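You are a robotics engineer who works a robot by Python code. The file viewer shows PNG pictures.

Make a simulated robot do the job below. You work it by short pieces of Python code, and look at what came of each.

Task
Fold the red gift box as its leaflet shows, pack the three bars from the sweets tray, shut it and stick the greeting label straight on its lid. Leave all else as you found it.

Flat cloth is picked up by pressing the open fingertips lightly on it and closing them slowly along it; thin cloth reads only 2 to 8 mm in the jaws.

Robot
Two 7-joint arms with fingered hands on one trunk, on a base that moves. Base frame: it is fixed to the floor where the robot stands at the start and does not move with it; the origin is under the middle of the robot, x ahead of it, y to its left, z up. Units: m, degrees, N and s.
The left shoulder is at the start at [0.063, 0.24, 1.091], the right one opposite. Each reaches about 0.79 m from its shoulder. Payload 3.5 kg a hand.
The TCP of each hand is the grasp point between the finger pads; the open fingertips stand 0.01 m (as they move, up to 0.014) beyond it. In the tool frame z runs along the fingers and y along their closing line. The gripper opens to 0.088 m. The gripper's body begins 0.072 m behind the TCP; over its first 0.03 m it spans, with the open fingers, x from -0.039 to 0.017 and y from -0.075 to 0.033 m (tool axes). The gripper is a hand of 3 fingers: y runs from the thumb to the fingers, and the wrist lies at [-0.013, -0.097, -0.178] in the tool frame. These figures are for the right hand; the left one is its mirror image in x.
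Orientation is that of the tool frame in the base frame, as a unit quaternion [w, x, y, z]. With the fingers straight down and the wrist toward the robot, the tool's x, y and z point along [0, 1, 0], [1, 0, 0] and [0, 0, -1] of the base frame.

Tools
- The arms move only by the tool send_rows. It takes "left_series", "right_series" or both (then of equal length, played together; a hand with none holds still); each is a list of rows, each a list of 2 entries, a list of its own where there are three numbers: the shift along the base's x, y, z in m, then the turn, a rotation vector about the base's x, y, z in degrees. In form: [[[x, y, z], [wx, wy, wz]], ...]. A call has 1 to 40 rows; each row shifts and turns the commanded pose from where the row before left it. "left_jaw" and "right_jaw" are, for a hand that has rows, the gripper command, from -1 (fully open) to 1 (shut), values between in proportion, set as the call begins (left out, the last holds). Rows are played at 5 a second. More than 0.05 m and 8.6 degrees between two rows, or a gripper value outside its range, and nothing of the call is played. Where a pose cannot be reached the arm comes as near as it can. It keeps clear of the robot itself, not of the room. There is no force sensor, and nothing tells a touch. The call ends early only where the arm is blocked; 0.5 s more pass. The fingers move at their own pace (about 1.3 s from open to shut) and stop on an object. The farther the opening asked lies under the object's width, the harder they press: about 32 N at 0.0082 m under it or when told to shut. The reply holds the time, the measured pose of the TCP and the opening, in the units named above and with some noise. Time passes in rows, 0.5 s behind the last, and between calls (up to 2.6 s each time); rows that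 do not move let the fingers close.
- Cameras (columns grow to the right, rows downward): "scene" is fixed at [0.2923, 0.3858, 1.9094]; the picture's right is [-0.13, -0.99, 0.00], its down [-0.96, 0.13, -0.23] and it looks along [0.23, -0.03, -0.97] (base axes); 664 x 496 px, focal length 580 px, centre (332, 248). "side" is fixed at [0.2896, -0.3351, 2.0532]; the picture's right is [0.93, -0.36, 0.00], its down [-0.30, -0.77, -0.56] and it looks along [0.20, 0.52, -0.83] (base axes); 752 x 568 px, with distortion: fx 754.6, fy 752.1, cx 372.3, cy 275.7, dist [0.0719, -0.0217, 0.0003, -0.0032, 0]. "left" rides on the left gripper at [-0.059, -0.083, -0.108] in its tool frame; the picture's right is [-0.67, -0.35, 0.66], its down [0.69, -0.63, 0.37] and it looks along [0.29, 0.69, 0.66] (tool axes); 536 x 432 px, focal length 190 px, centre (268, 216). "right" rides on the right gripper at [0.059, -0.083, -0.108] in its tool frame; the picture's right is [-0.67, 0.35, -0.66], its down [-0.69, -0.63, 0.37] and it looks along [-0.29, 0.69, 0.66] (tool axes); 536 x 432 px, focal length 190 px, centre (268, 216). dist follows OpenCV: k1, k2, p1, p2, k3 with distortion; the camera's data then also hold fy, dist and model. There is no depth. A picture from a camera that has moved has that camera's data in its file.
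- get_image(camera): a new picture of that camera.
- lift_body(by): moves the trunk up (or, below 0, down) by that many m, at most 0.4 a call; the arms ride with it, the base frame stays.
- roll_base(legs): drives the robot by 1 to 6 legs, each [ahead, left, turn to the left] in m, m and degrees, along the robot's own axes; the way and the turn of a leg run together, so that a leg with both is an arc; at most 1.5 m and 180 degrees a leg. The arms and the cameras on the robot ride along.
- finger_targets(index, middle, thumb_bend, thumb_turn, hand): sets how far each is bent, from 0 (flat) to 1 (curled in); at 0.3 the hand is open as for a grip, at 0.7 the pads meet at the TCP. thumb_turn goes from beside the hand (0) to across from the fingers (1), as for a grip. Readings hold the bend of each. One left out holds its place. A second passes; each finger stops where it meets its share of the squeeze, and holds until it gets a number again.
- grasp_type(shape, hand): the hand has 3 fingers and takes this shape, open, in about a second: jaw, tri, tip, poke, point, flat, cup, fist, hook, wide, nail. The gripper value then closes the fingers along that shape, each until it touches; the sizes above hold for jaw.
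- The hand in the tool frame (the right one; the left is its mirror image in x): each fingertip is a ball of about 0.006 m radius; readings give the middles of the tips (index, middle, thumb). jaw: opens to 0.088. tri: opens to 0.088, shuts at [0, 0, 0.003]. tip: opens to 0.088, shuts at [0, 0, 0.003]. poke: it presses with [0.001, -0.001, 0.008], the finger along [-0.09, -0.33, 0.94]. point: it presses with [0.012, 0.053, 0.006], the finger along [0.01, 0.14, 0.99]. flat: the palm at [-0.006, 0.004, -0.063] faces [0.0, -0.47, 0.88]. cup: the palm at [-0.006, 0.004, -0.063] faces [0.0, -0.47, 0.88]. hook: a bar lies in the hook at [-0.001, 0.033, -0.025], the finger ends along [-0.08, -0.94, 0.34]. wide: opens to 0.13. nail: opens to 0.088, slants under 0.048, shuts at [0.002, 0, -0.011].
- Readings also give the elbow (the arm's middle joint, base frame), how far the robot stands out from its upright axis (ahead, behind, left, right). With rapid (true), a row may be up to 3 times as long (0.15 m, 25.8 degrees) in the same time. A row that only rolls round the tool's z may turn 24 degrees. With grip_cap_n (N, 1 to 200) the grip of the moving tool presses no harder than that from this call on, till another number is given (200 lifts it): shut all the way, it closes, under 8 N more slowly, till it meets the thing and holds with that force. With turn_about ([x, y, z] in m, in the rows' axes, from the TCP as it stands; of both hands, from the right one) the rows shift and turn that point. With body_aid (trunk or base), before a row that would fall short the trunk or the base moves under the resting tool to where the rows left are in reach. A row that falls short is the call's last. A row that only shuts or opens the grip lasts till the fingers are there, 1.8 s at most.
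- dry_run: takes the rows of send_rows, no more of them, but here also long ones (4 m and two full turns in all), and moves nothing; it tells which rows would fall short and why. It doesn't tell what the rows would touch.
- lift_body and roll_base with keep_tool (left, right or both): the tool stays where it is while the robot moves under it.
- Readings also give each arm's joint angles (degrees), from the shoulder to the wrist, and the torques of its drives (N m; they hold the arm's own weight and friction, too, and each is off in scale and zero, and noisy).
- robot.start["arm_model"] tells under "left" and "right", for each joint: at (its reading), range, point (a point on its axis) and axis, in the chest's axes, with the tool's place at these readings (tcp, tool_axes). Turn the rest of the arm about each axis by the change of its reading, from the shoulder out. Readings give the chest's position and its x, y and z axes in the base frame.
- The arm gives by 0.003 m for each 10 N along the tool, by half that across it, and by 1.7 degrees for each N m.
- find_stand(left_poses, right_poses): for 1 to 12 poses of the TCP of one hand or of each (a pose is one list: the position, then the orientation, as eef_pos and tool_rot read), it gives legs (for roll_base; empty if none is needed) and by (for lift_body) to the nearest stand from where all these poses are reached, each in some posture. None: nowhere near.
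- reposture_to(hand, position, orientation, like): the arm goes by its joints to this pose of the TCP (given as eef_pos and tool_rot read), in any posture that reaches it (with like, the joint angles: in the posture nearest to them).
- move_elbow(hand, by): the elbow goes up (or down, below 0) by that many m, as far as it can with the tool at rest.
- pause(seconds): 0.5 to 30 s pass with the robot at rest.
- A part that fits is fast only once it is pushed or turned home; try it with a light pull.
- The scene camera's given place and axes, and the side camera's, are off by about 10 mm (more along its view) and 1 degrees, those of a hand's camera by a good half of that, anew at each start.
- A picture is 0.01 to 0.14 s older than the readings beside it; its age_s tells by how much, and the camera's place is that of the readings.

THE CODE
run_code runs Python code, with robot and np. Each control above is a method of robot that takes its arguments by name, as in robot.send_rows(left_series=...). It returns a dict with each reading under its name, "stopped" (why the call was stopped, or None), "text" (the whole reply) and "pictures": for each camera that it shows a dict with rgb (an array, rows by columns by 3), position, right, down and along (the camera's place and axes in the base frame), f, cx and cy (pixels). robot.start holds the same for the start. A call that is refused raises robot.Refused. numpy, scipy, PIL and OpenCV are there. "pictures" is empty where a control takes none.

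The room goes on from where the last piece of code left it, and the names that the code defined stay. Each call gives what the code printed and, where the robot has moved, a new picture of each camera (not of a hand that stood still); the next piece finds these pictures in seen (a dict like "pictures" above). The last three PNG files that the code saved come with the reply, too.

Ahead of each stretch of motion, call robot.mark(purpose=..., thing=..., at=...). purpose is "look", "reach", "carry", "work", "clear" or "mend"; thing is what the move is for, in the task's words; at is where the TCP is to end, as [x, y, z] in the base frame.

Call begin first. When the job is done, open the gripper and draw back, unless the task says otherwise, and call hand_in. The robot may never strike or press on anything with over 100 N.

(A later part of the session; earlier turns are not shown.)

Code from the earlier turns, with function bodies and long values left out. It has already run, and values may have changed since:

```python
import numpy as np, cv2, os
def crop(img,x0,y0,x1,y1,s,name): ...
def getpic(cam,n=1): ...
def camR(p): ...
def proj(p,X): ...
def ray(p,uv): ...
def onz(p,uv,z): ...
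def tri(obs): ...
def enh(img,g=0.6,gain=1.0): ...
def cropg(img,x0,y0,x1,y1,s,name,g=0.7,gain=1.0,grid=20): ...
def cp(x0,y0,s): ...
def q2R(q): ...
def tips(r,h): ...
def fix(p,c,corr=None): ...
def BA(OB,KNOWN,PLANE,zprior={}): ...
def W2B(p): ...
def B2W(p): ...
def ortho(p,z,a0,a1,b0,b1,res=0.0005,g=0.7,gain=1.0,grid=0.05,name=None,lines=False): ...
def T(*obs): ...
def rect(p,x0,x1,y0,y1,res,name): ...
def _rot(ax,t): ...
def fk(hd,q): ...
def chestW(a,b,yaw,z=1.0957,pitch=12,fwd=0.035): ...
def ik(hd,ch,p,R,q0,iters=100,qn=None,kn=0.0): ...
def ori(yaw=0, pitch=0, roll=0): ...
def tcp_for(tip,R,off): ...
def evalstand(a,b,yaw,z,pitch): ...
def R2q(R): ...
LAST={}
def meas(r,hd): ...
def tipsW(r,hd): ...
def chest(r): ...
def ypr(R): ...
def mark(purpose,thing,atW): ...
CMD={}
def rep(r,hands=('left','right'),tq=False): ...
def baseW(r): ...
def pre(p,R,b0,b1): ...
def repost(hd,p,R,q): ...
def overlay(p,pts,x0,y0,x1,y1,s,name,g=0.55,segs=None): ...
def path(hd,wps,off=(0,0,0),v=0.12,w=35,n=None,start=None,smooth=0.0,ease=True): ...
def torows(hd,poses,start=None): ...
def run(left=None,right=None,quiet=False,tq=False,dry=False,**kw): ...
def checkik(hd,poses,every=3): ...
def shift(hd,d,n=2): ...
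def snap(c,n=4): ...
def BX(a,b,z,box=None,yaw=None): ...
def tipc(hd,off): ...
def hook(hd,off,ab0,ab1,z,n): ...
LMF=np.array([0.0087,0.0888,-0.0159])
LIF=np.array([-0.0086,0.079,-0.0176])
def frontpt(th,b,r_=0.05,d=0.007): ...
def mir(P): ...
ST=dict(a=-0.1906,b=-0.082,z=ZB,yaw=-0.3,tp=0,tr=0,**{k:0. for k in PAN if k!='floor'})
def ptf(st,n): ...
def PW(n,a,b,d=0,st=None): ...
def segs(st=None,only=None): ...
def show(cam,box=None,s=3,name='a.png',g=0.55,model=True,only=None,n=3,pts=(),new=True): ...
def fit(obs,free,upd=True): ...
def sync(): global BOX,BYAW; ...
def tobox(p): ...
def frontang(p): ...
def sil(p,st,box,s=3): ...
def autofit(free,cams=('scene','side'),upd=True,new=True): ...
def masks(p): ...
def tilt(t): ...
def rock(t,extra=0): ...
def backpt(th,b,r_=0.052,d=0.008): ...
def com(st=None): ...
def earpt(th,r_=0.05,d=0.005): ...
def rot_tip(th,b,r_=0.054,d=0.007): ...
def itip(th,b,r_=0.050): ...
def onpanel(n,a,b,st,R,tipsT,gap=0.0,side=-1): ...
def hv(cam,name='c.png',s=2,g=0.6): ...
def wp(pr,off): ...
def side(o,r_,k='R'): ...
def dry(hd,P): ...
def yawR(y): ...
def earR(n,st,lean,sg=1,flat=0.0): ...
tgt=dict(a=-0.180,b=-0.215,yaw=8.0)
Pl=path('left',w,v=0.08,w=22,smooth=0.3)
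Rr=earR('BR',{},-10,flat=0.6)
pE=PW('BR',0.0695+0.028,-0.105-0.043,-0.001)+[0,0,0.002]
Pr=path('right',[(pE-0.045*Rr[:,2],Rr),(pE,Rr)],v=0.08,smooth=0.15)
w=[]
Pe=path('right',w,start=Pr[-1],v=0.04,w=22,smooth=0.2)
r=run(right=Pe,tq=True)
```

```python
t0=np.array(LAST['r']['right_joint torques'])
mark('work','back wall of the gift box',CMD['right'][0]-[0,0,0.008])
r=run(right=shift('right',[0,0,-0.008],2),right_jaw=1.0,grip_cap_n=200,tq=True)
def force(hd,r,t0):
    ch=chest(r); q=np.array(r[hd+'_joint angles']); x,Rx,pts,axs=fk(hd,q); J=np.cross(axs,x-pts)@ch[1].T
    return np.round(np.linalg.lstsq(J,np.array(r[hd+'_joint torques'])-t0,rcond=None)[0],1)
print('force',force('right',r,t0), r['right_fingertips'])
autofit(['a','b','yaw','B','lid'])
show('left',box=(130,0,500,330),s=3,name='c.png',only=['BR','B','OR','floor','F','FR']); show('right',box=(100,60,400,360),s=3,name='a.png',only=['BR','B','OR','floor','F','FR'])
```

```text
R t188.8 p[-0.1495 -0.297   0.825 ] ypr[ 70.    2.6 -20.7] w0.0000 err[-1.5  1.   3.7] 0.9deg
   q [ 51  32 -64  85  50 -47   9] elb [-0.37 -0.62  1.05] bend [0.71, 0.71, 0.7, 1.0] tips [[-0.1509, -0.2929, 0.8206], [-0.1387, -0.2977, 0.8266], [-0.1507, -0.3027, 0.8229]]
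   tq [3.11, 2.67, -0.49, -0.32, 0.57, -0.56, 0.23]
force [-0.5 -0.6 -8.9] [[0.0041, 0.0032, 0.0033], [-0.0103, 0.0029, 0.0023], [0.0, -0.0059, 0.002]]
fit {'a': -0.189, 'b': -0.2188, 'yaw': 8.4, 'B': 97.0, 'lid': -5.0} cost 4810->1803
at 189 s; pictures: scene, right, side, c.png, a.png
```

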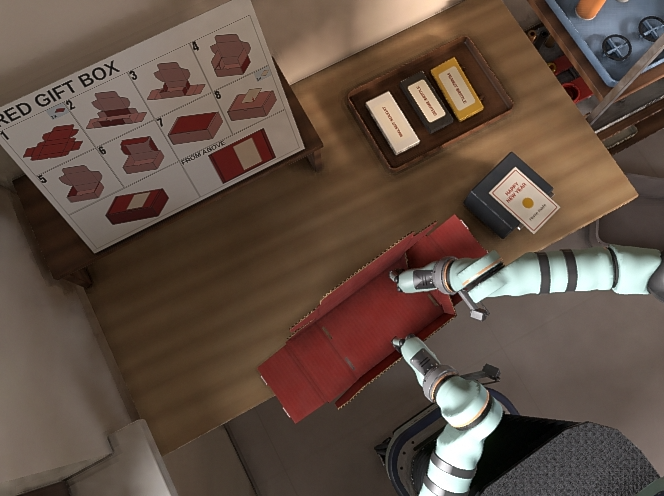

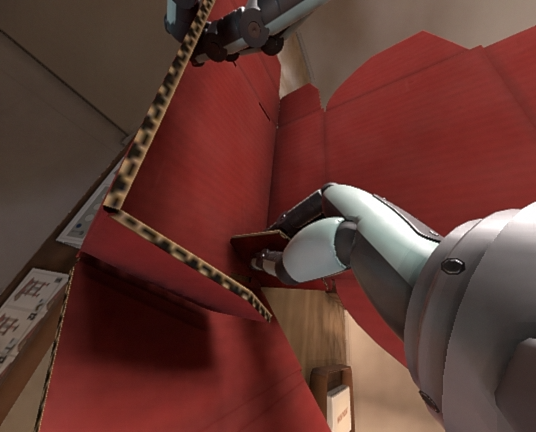

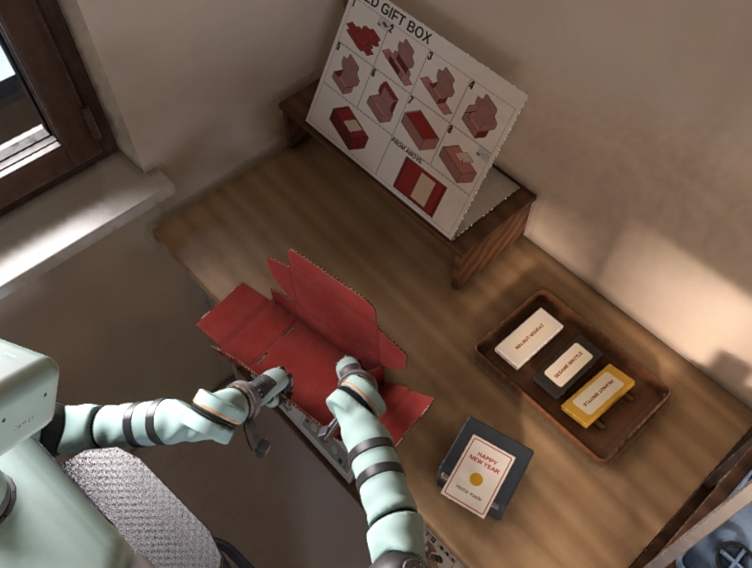

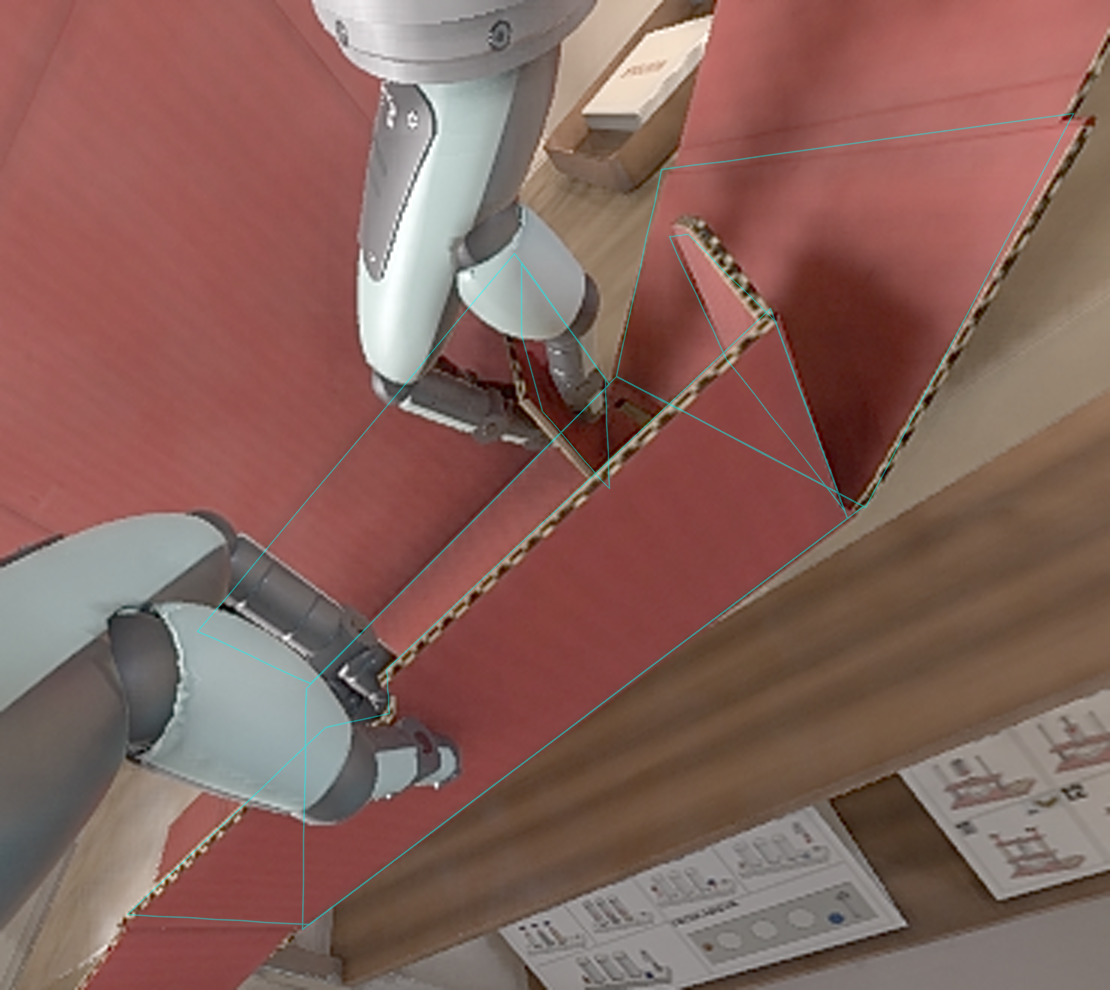

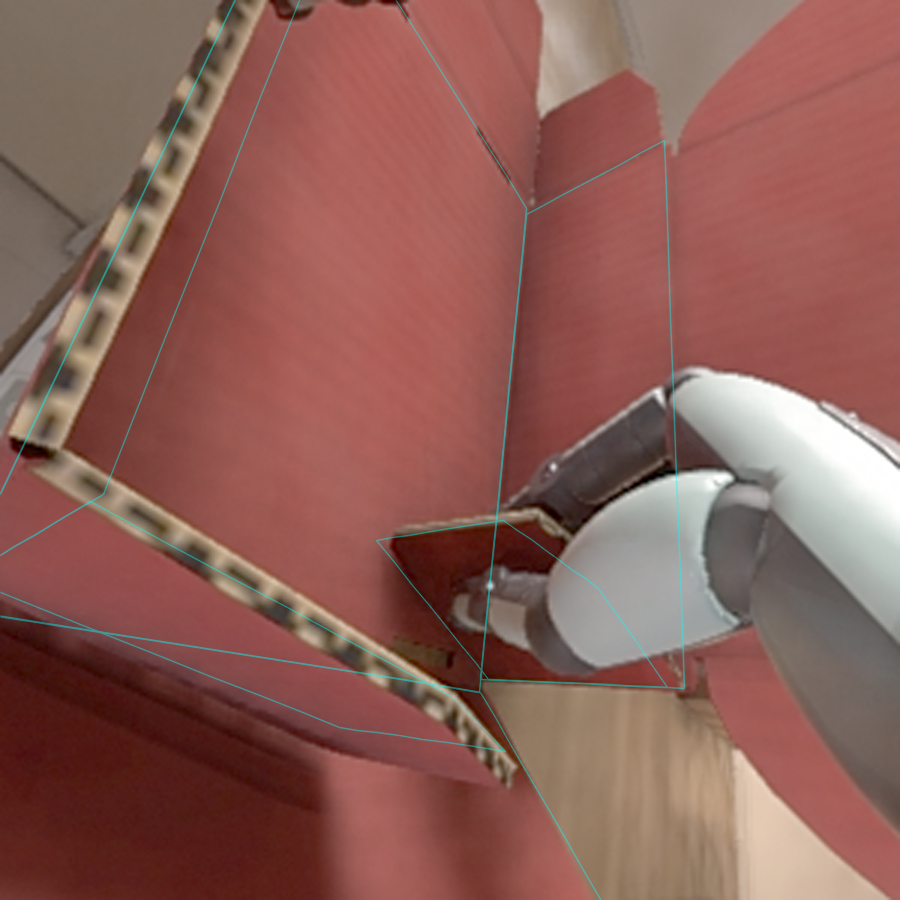

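```python
def jawtips(w,hd='left'):
    s=-1 if hd=='left' else 1; h=w/2+0.006
    return [np.array([0.005*s,h,0.003]),np.array([-0.009*s,h,0.003])],np.array([0,-h,0.001])
def bori(y,p=0,r_=0): return ori(ST['yaw']+y,p,r_)
T48,TH48=jawtips(0.047); M48=(T48[0]+T48[1])/2
st0=dict(F=75,FL=-7)
pa=wp(onpanel('FL',-0.0695-0.034,0.105+0.050,st0,bori(-22,14),T48,0.016),M48)
print(np.round(tobox(pa[0]),3))
w=[(BX(-0.050,0.02,0.868),bori(4,12)),(BX(-0.062,0.07,0.888),bori(-5,12)),(BX(-0.108,0.135,0.880),bori(-18,14)),pa]
P1=path('left',w,off=M48,v=0.12,smooth=0.2)
arc=[(78,5,-22,14),(84,30,-22,12),(86,55,-18,10),(86,80,-8,8),(86,100,2,6),(87,115,8,5)]
w2=[wp(onpanel('FL',-0.0695-0.034,0.105+0.050,dict(F=f,FL=e),bori(y,p_),T48,-0.002),M48) for f,e,y,p_ in arc]
P2=path('left',w2,off=M48,v=0.06,start=P1[-1],smooth=0.15)
T32,TH32=jawtips(0.032)
P3=path('left',[onpanel('FL',-0.0695-0.034,0.105+0.048,dict(F=88,FL=e),bori(y,4),T,-0.002) for e,y,T in [(128,12,jawtips(0.040)[0]),(140,15,T32)]],v=0.03,start=P2[-1],n=4)
for p,R in P2[::2]+[P2[-1]]: print(np.round(tobox(p+R@M48),3),np.round(tobox(p+R@TH48),3))
p,R=P3[-1]; print(np.round(tobox(p+R@T32[0]),3),np.round(tobox(p+R@TH32),3))
print(len(P1),len(P2)); checkik('left',P1+P2+P3)
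print('wrist',[np.round(p+R@np.array([0.013,-0.097,-0.178]),3) for p,R in (P1+P2+P3)[::5]])
print('thumb P1',[np.round(tobox(p+R@TH48),3) for p,R in P1]); print('tips P1',[np.round(tobox(p+R@M48),3) for p,R in P1])
```

```text
[-0.11   0.151  0.826]
[-0.104  0.152  0.828] [-0.158  0.172  0.816]
[-0.088  0.154  0.832] [-0.142  0.174  0.82 ]
[-0.069  0.154  0.836] [-0.123  0.174  0.825]
[-0.048  0.148  0.838] [-0.103  0.167  0.828]
[-0.031  0.134  0.839] [-0.089  0.146  0.831]
[-0.023  0.117  0.839] [-0.081  0.118  0.834]
[-0.021  0.1    0.839] [-0.079  0.093  0.835]
[-0.021  0.094  0.839] [-0.079  0.084  0.835]
[-0.032  0.067  0.837] [-0.075  0.06   0.836]
12 14
left ik err 0.0002 margin 9 [  1.  41. -34. 135.  21. -77.  65.] end [  17.   10.  -34.  108.   16. -109.   90.] elbow [-0.58 -0.03  0.93]
wrist [array([-0.399, -0.24 ,  1.003]), array([-0.441, -0.127,  1.034]), array([-0.479, -0.042,  0.984]), array([-0.449, -0.028,  0.98 ]), array([-0.392, -0.066,  0.997]), array([-0.363, -0.158,  1.008])]
thumb P1 [array([-0.107,  0.006,  0.842]), array([-0.109,  0.017,  0.853]), array([-0.112,  0.033,  0.863]), array([-0.117,  0.054,  0.871]), array([-0.124,  0.076,  0.875]), array([-0.134,  0.098,  0.874]), array([-0.146,  0.119,  0.872]), array([-0.156,  0.139,  0.867]), array([-0.162,  0.153,  0.856]), array([-0.164,  0.161,  0.841]), array([-0.164,  0.167,  0.826]), array([-0.164,  0.171,  0.814])]
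tips P1 [array([-0.049,  0.013,  0.853]), array([-0.051,  0.023,  0.864]), array([-0.054,  0.036,  0.874]), array([-0.058,  0.054,  0.881]), array([-0.066,  0.072,  0.885]), array([-0.077,  0.091,  0.885]), array([-0.089,  0.109,  0.883]), array([-0.1  ,  0.125,  0.879]), array([-0.107,  0.136,  0.869]), array([-0.109,  0.143,  0.854]), array([-0.109,  0.148,  0.839]), array([-0.11 ,  0.151,  0.826])]
at 189 s; pictures: none, as the robot has not moved
```

```python
mark('reach','left front ear of the gift box',P1[-1][0])
r=run(left=[CMD['left']]*2+P1,right=shift('right',[0,0,-0.003],2),left_jaw=-0.1,tq=True)
ST.update(F=74)
autofit(['a','b','yaw','F','FL','B'])
show('scene',name='a.png'); show('right',box=(100,0,400,300),s=3,name='c.png',only=['BR','B','floor','F','FL','BL'])
print([np.round(tobox(x),4) for x in tipsW(r,'left')])
```

```text
L t192.6 p[-0.3506 -0.0802  0.8242] ypr[-13.5  14.   -0.1] w0.0472 err[-1.7  0.   2. ] 0.1deg
   q [ -2  50 -37 128  13 -55  61] elb [-0.69  0.16  1.01] bend [0.48, 0.48, 0.49, 1.0] tips [[-0.3231, -0.0925, 0.8301], [-0.3197, -0.0774, 0.828], [-0.3789, -0.0728, 0.8134]]
   tq [3.68, 4.95, 2.75, 4.35, -0.12, 0.13, -0.11]
R t192.6 p[-0.1493 -0.2971  0.8248] ypr[ 70.    2.6 -20.7] w0.0000 err[-1.3  0.9  6.5] 0.9deg
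   q [ 50  32 -64  85  50 -47   8] elb [-0.37 -0.62  1.05] bend [0.7, 0.71, 0.7, 1.0] tips [[-0.1507, -0.293, 0.8204], [-0.1397, -0.2967, 0.8258], [-0.1505, -0.3028, 0.8227]]
   tq [2.69, 1.94, -1.61, 0.05, 0.96, -0.43, 0.25]
fit {'a': -0.189, 'b': -0.2188, 'yaw': 8.4, 'F': 78.0, 'FL': -6.5, 'B': 97.0} cost 2037->1751
[array([-0.1141,  0.1446,  0.8301]), array([-0.1085,  0.159 ,  0.828 ]), array([-0.1664,  0.1722,  0.8134])]
at 193 s; pictures: scene, left, side, a.png, c.png
```

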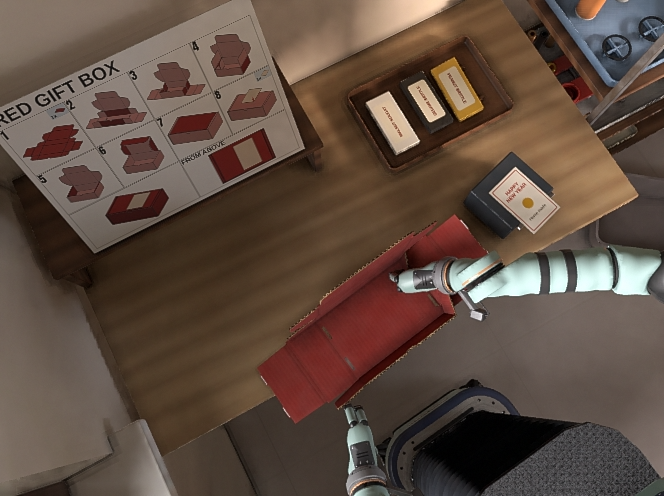

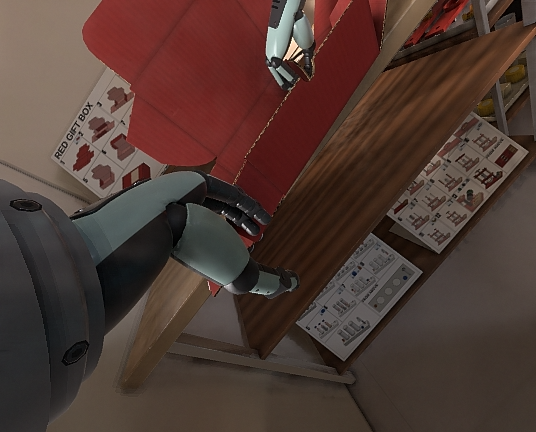

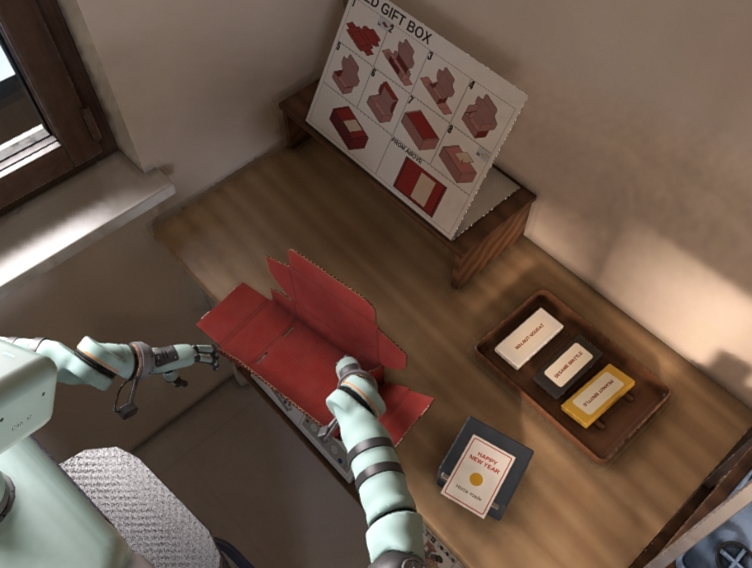

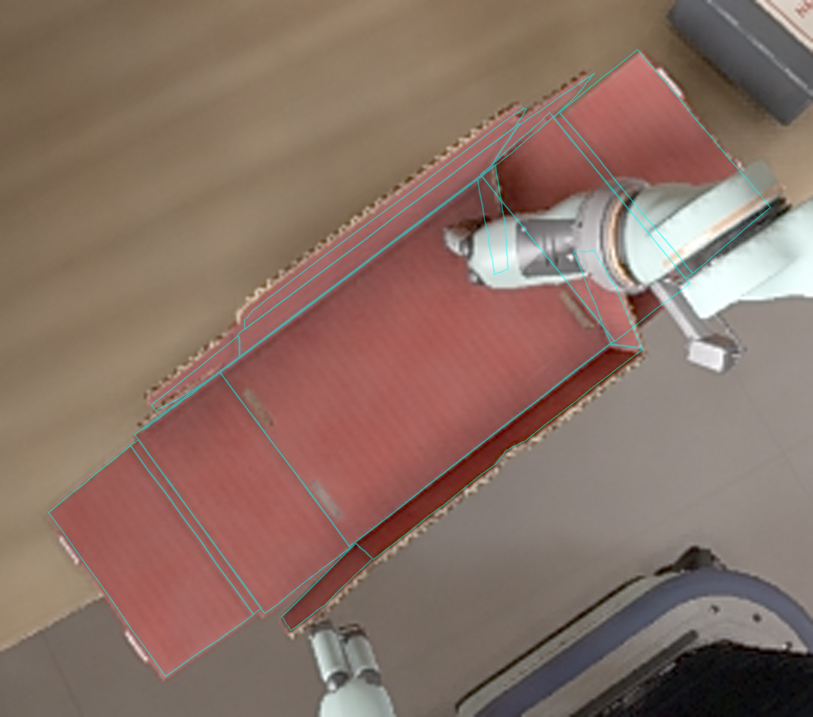

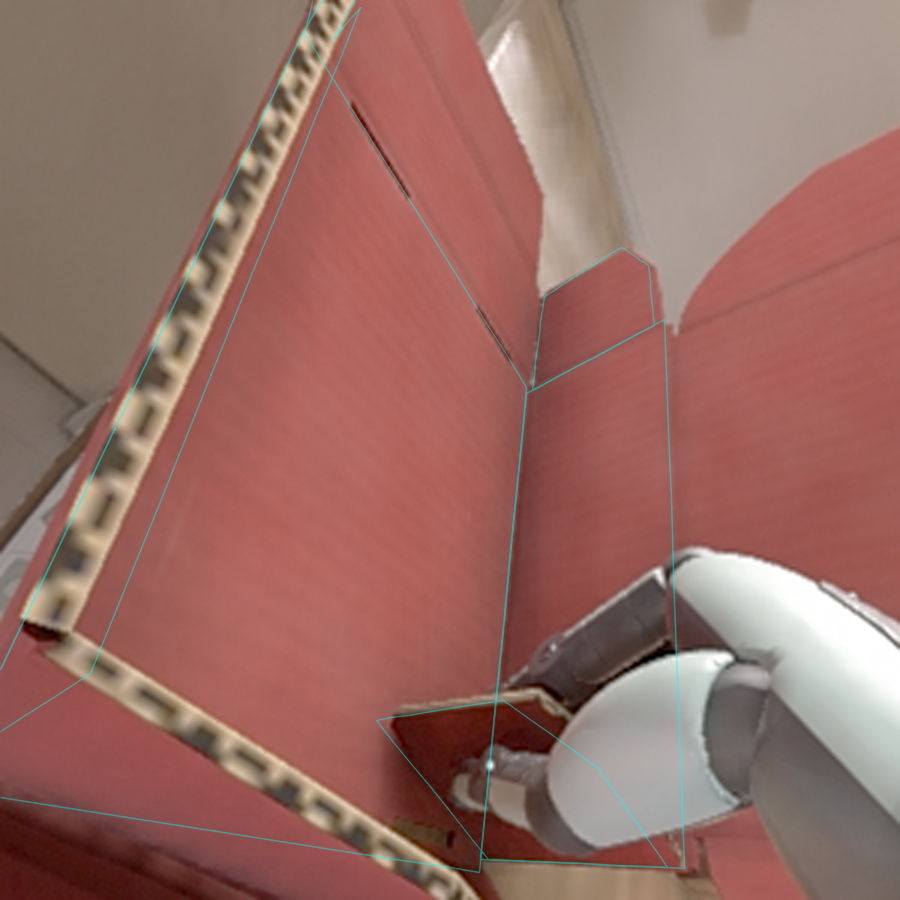

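```python
mark('work','left front ear of the gift box',P3[-1][0])
r=run(left=P2,quiet=True)
r=run(left=P3,left_jaw=0.27)
ST.update(F=86,FL=135)
autofit(['a','b','yaw','F','FL','B'])
show('scene',name='a.png'); show('side',name='b.png'); show('left',box=(100,60,460,380),s=3,name='c.png',only=['B','floor','F','FL','BL'])
print([np.round(tobox(x),4) for x in tipsW(r,'left')])
```

```text
L t197.9 p[-0.2521 -0.1617  0.8403] ypr[23.3  3.9 -0.2] w0.0168 err[ 0.3 -0.2  1.6] 0.3deg
   q [  18   12  -36  109   18 -111   94] elb [-0.57 -0.02  0.93] bend [0.63, 0.63, 0.64, 1.0] tips [[-0.2363, -0.1603, 0.8381], [-0.2423, -0.1473, 0.8387], [-0.2618, -0.167, 0.8384]]
fit {'a': -0.1812, 'b': -0.2145, 'yaw': 2.7, 'F': 90.0, 'FL': 135.0, 'B': 97.0} cost 7386->1836
[array([-0.0523,  0.0568,  0.8381]), array([-0.0578,  0.07  ,  0.8387]), array([-0.0781,  0.0513,  0.8384])]
at 198 s; pictures: scene, left, side, a.png, b.png, c.png
```

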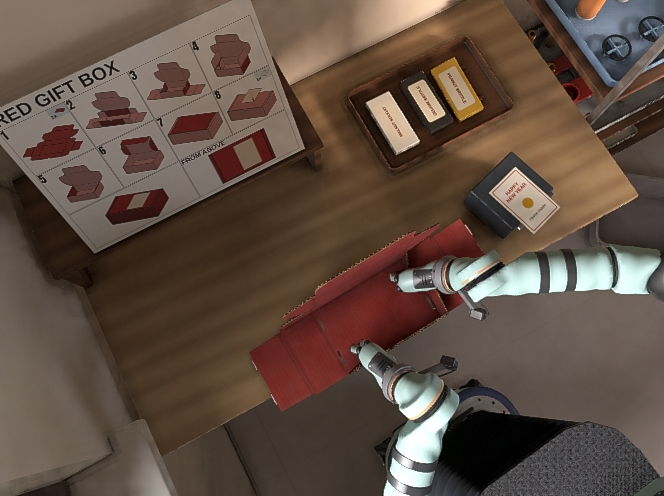

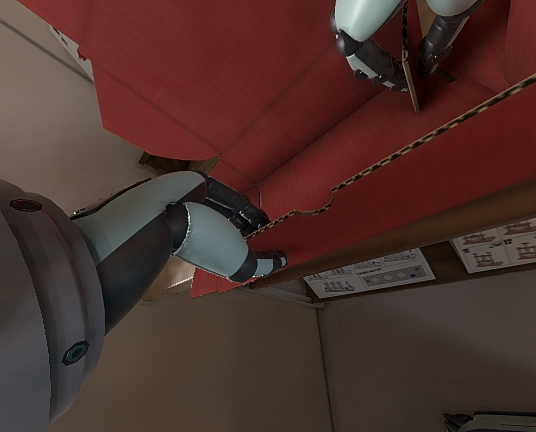

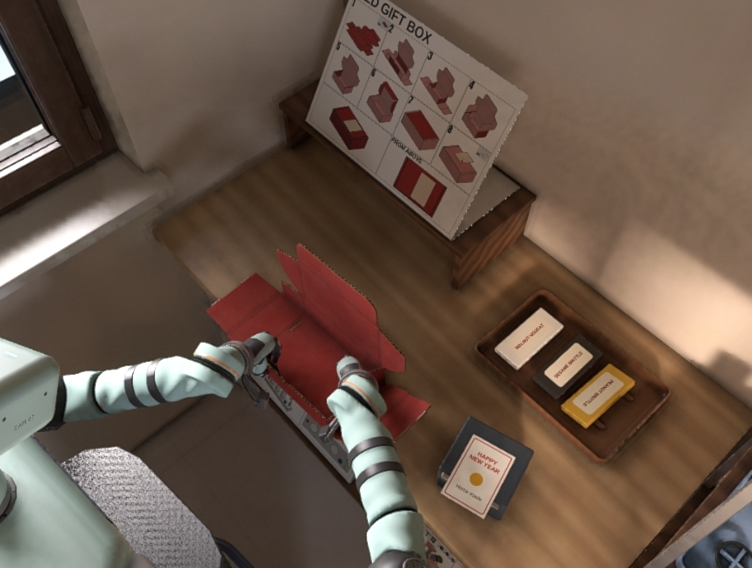

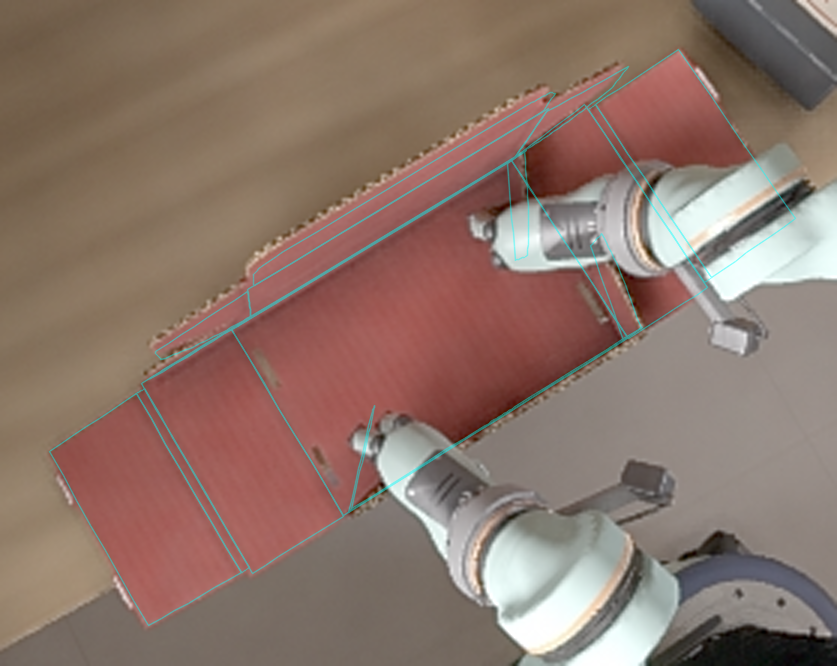

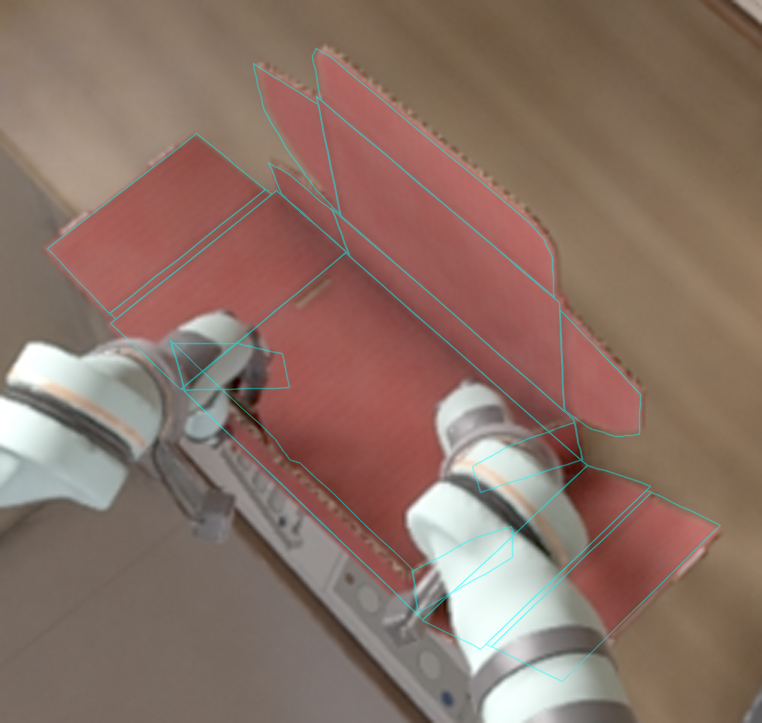

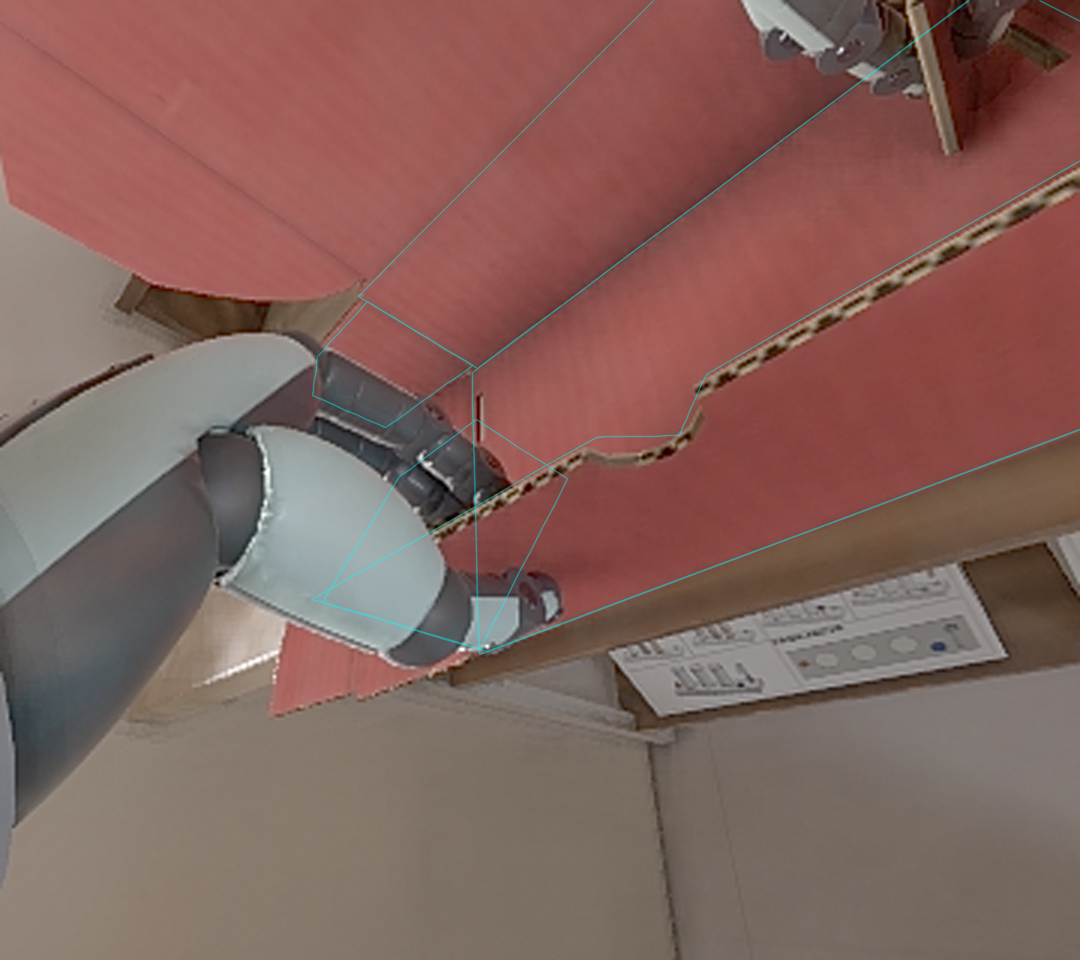

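```python
LT2=[LIF,LMF]; LM=(LIF+LMF)/2
pa=wp(onpanel('BL',0.0695+0.034,0.105+0.052,dict(B=96,BL=0),bori(-74,0),LT2,0.013),LM); print(np.round(tobox(pa[0]),3))
w=[(BX(0.012,0.105,0.895),bori(5,0)),(BX(0.04,0.185,0.890),bori(-40,0)),(BX(0.088,0.198,0.862),bori(-70,0)),pa]
P1=path('left',w,off=LM,v=0.12,w=40,smooth=0.2)
print(len(P1)); checkik('left',P1)
print('thumb',[np.round(tobox(p+R@np.array([0,-0.05,0])),3) for p,R in P1[::2]]); print('tips',[np.round(tobox(p+R@LM),3) for p,R in P1[::2]])
print('wrist',[np.round(p+R@np.array([0.013,-0.097,-0.178]),3) for p,R in P1[::3]+[P1[-1]]])
```

```text
[0.096 0.157 0.839]
17
left ik err 0.0002 margin 15 [ 60.  28. -26.  17. 111. -87. -71.] end [ 60.  28. -26.  17. 111. -87. -71.] elbow [-0.4   0.04  1.1 ]
thumb [array([-0.118,  0.053,  0.846]), array([-0.121,  0.09 ,  0.871]), array([-0.114,  0.141,  0.877]), array([-0.097,  0.199,  0.875]), array([-0.07 ,  0.256,  0.873]), array([-0.027,  0.294,  0.863]), array([0.022, 0.316, 0.85 ]), array([0.049, 0.307, 0.835]), array([0.059, 0.286, 0.822])]
tips [array([0.01 , 0.091, 0.87 ]), array([0.012, 0.104, 0.888]), array([0.019, 0.126, 0.894]), array([0.028, 0.151, 0.892]), array([0.038, 0.177, 0.89 ]), array([0.058, 0.19 , 0.88 ]), array([0.079, 0.194, 0.867]), array([0.091, 0.18 , 0.852]), array([0.096, 0.157, 0.839])]
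wrist [array([-0.359, -0.174,  1.022]), array([-0.353, -0.096,  1.055]), array([-0.328,  0.007,  1.053]), array([-0.272,  0.101,  1.047]), array([-0.185,  0.149,  1.028]), array([-0.145,  0.132,  1.006]), array([-0.139,  0.122,  1.   ])]
at 198 s; pictures: none, as the robot has not moved
```

```python
pa=(BX(0.097,0.155,0.838),bori(-65,2))
w=[(BX(0.012,0.105,0.895),bori(5,0)),(BX(0.04,0.185,0.890),bori(-35,0)),(BX(0.092,0.196,0.862),bori(-61,2)),pa]
P1=path('left',w,off=LM,v=0.12,w=40,smooth=0.2); checkik('left',P1)
mark('reach','left back ear of the gift box',P1[-1][0])
r=robot.finger_targets(index=0,middle=0,thumb_bend=0.3,hand='left'); rep(r,['left'])
r=run(left=P1)
ST.update(F=78,FL=90,BR=113)
autofit(['a','b','yaw','F','FL','B','BL'])
show('scene',name='a.png'); show('side',name='b.png'); show('left',box=(150,40,536,400),s=3,name='c.png',only=['B','floor','F','FL','BL'])
print([np.round(tobox(x),4) for x in tipsW(r,'left')])
```

```text
left ik err 0.0001 margin 26 [  19.   28.  -28.  118.   42. -103.   71.] end [ 47.  34. -25.  43. 108. -79. -54.] elbow [-0.44  0.08  1.06]
L t199.5 p[-0.2523 -0.1617  0.8401] ypr[23.3  3.9 -0.2] w0.1121 err[ 0.  -0.2  1.4] 0.3deg
   q [  18   12  -36  109   18 -111   94] elb [-0.57 -0.02  0.93] bend [0.04, 0.07, 0.33, 1.0] tips [[-0.1794, -0.1398, 0.8611], [-0.1823, -0.1221, 0.8553], [-0.2986, -0.1747, 0.8355]]
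L t203.4 p[-0.132   0.0208  0.82  ] ypr[-62.    2.   -0.1] w0.1173 err[-1.4  2.1  1.7] 0.3deg
   q [ 46  34 -23  46 106 -81 -51] elb [-0.45  0.09  1.05] bend [0.0, 0.01, 0.31, 1.0] tips [[-0.103, -0.0547, 0.8433], [-0.0825, -0.0529, 0.841], [-0.1493, 0.0676, 0.8174]]
fit {'a': -0.1812, 'b': -0.2127, 'yaw': 2.4, 'F': 78.0, 'FL': 88.0, 'B': 97.0, 'BL': 1.0} cost 1742->1580
[array([0.085 , 0.1546, 0.8433]), array([0.1055, 0.1555, 0.841 ]), array([0.0439, 0.2787, 0.8174])]
at 203 s; pictures: scene, left, side, a.png, b.png, c.png
```

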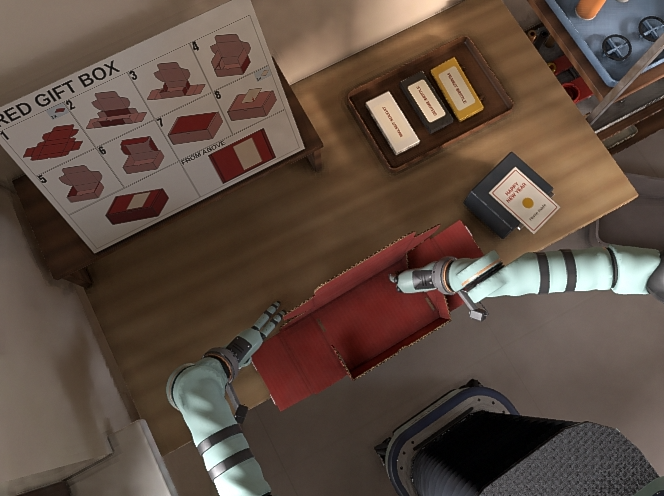

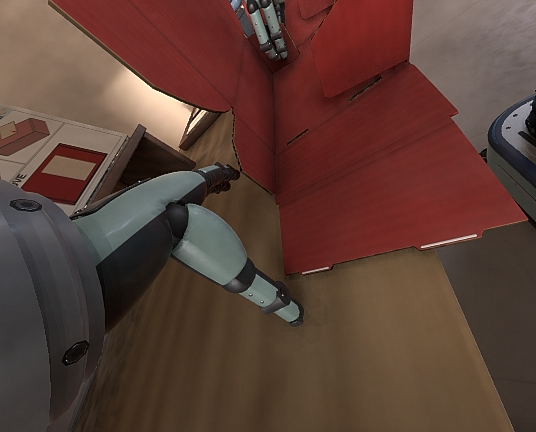

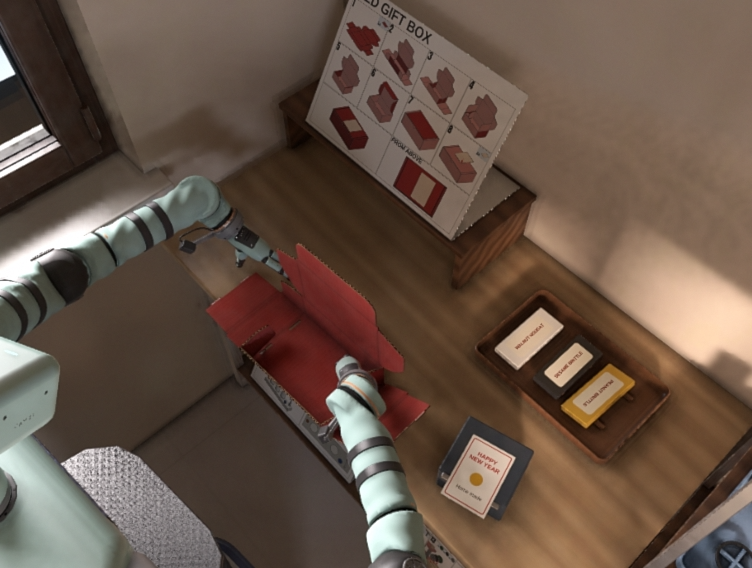

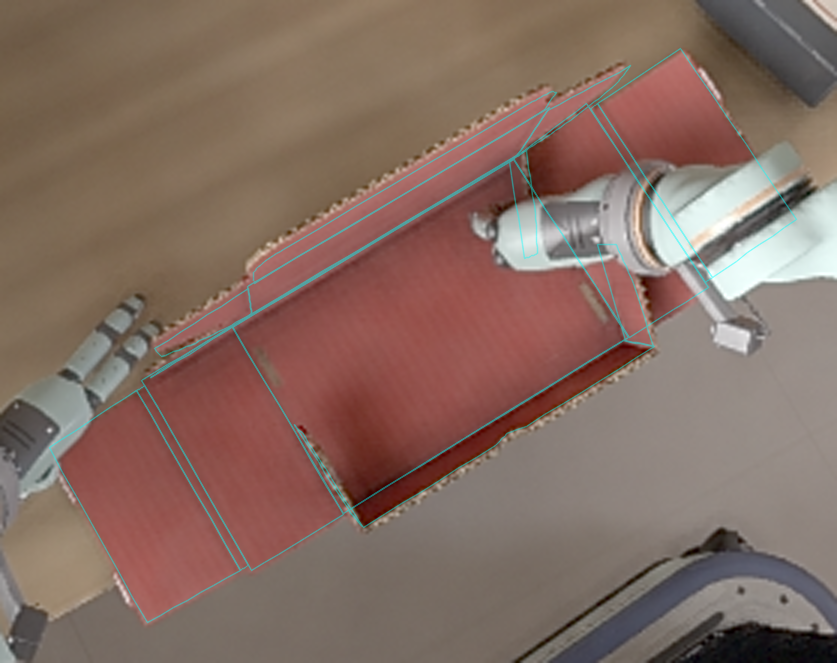

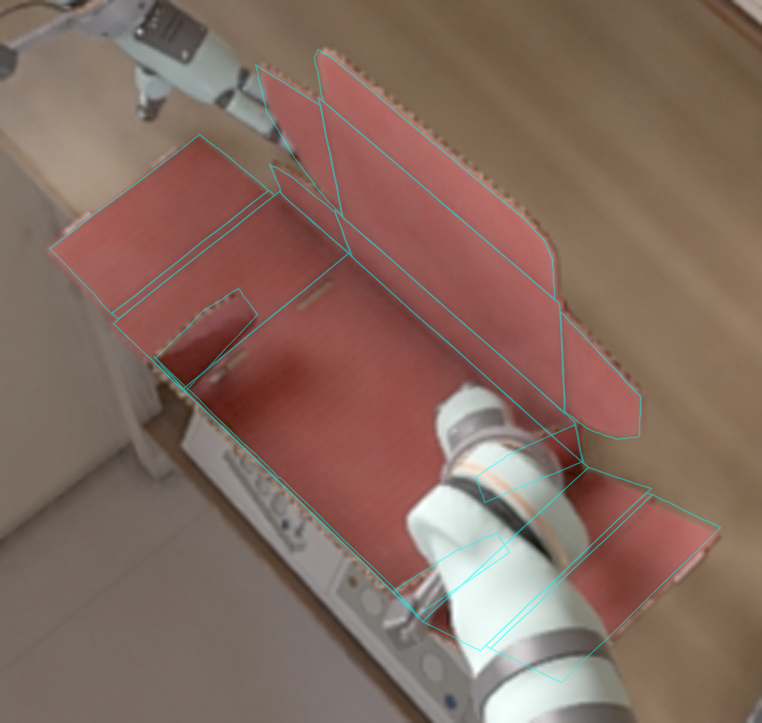

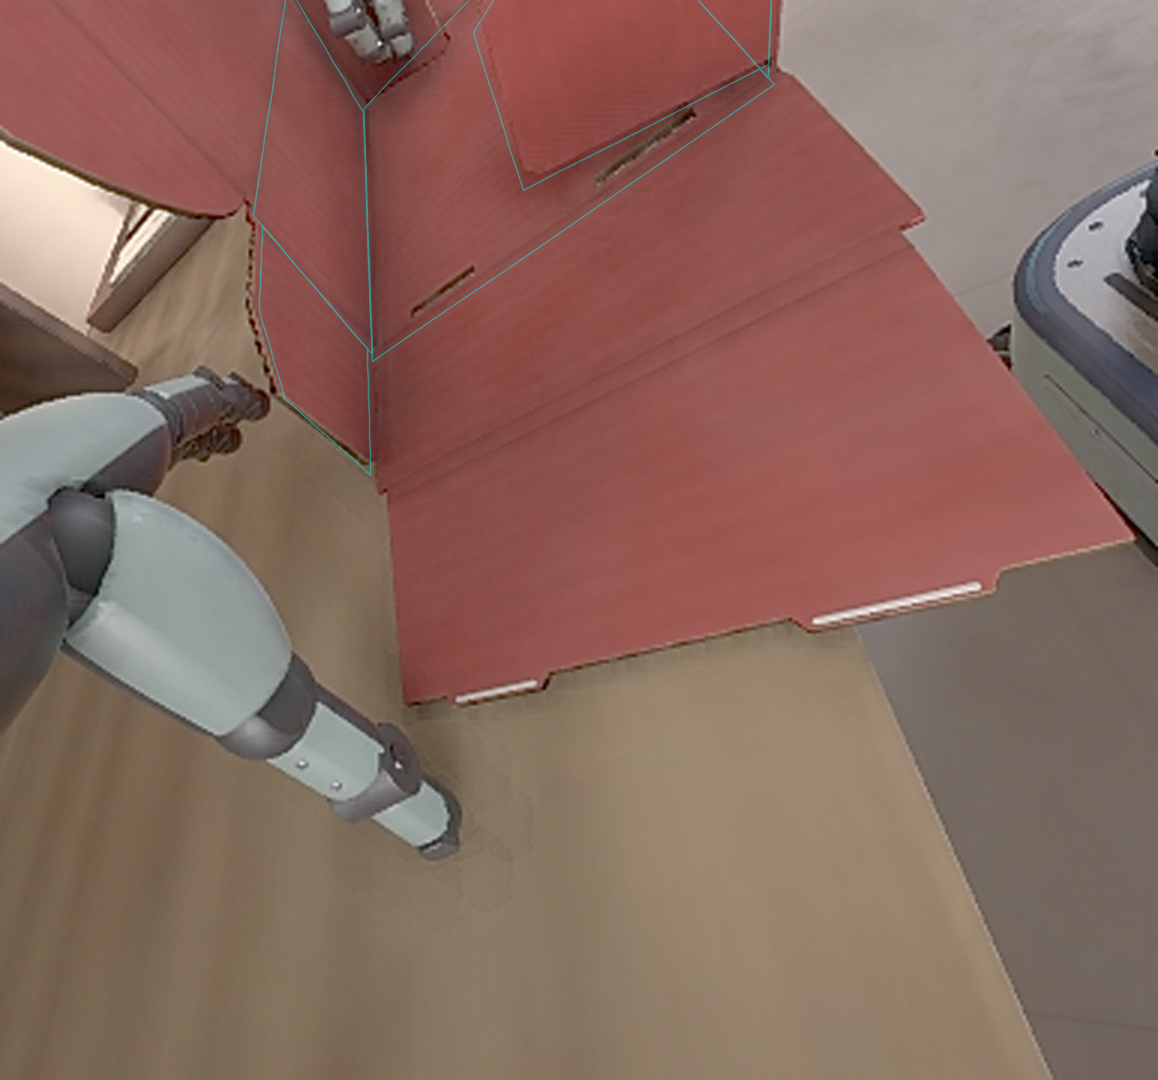

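```python
w2=[wp(onpanel('BL',0.0695+0.036,0.105+0.052,dict(B=96,BL=e),bori(y,0),LT2,0.0),LM) for e,y in [(2,-66),(25,-68),(50,-72)]]
P2=path('left',w2,off=LM,v=0.055,smooth=0.15); print([np.round(tobox(x[0]),3) for x in w2])
mark('work','left back ear of the gift box',P2[-1][0])
r=run(left=P2)
ST.update(BL=45)
autofit(['a','b','yaw','B','BL'])
show('scene',name='a.png'); show('left',box=(150,40,536,400),s=3,name='c.png',only=['B','floor','F','FL','BL'])
print([np.round(tobox(x),4) for x in tipsW(r,'left')])
```

```text
[array([0.081, 0.158, 0.839]), array([0.058, 0.159, 0.837]), array([0.034, 0.148, 0.834])]
L t206.1 p[-0.1819  0.0152  0.8181] ypr[-69.6   0.    0.1] w0.1192 err[1.2 0.3 0.4] 0.1deg
   q [ 37  40 -24  64 107 -85 -47] elb [-0.49  0.11  1.04] bend [0.0, 0.01, 0.31, 1.0] tips [[-0.1654, -0.0658, 0.839], [-0.1424, -0.065, 0.8362], [-0.1929, 0.064, 0.8172]]
fit {'a': -0.1832, 'b': -0.214, 'yaw': 3.3, 'B': 97.0, 'BL': 53.5} cost 2505->1766
[array([0.0265, 0.1469, 0.839 ]), array([0.0495, 0.1463, 0.8362]), array([0.0066, 0.2781, 0.8172])]
at 206 s; pictures: scene, left, side, a.png, c.png
```

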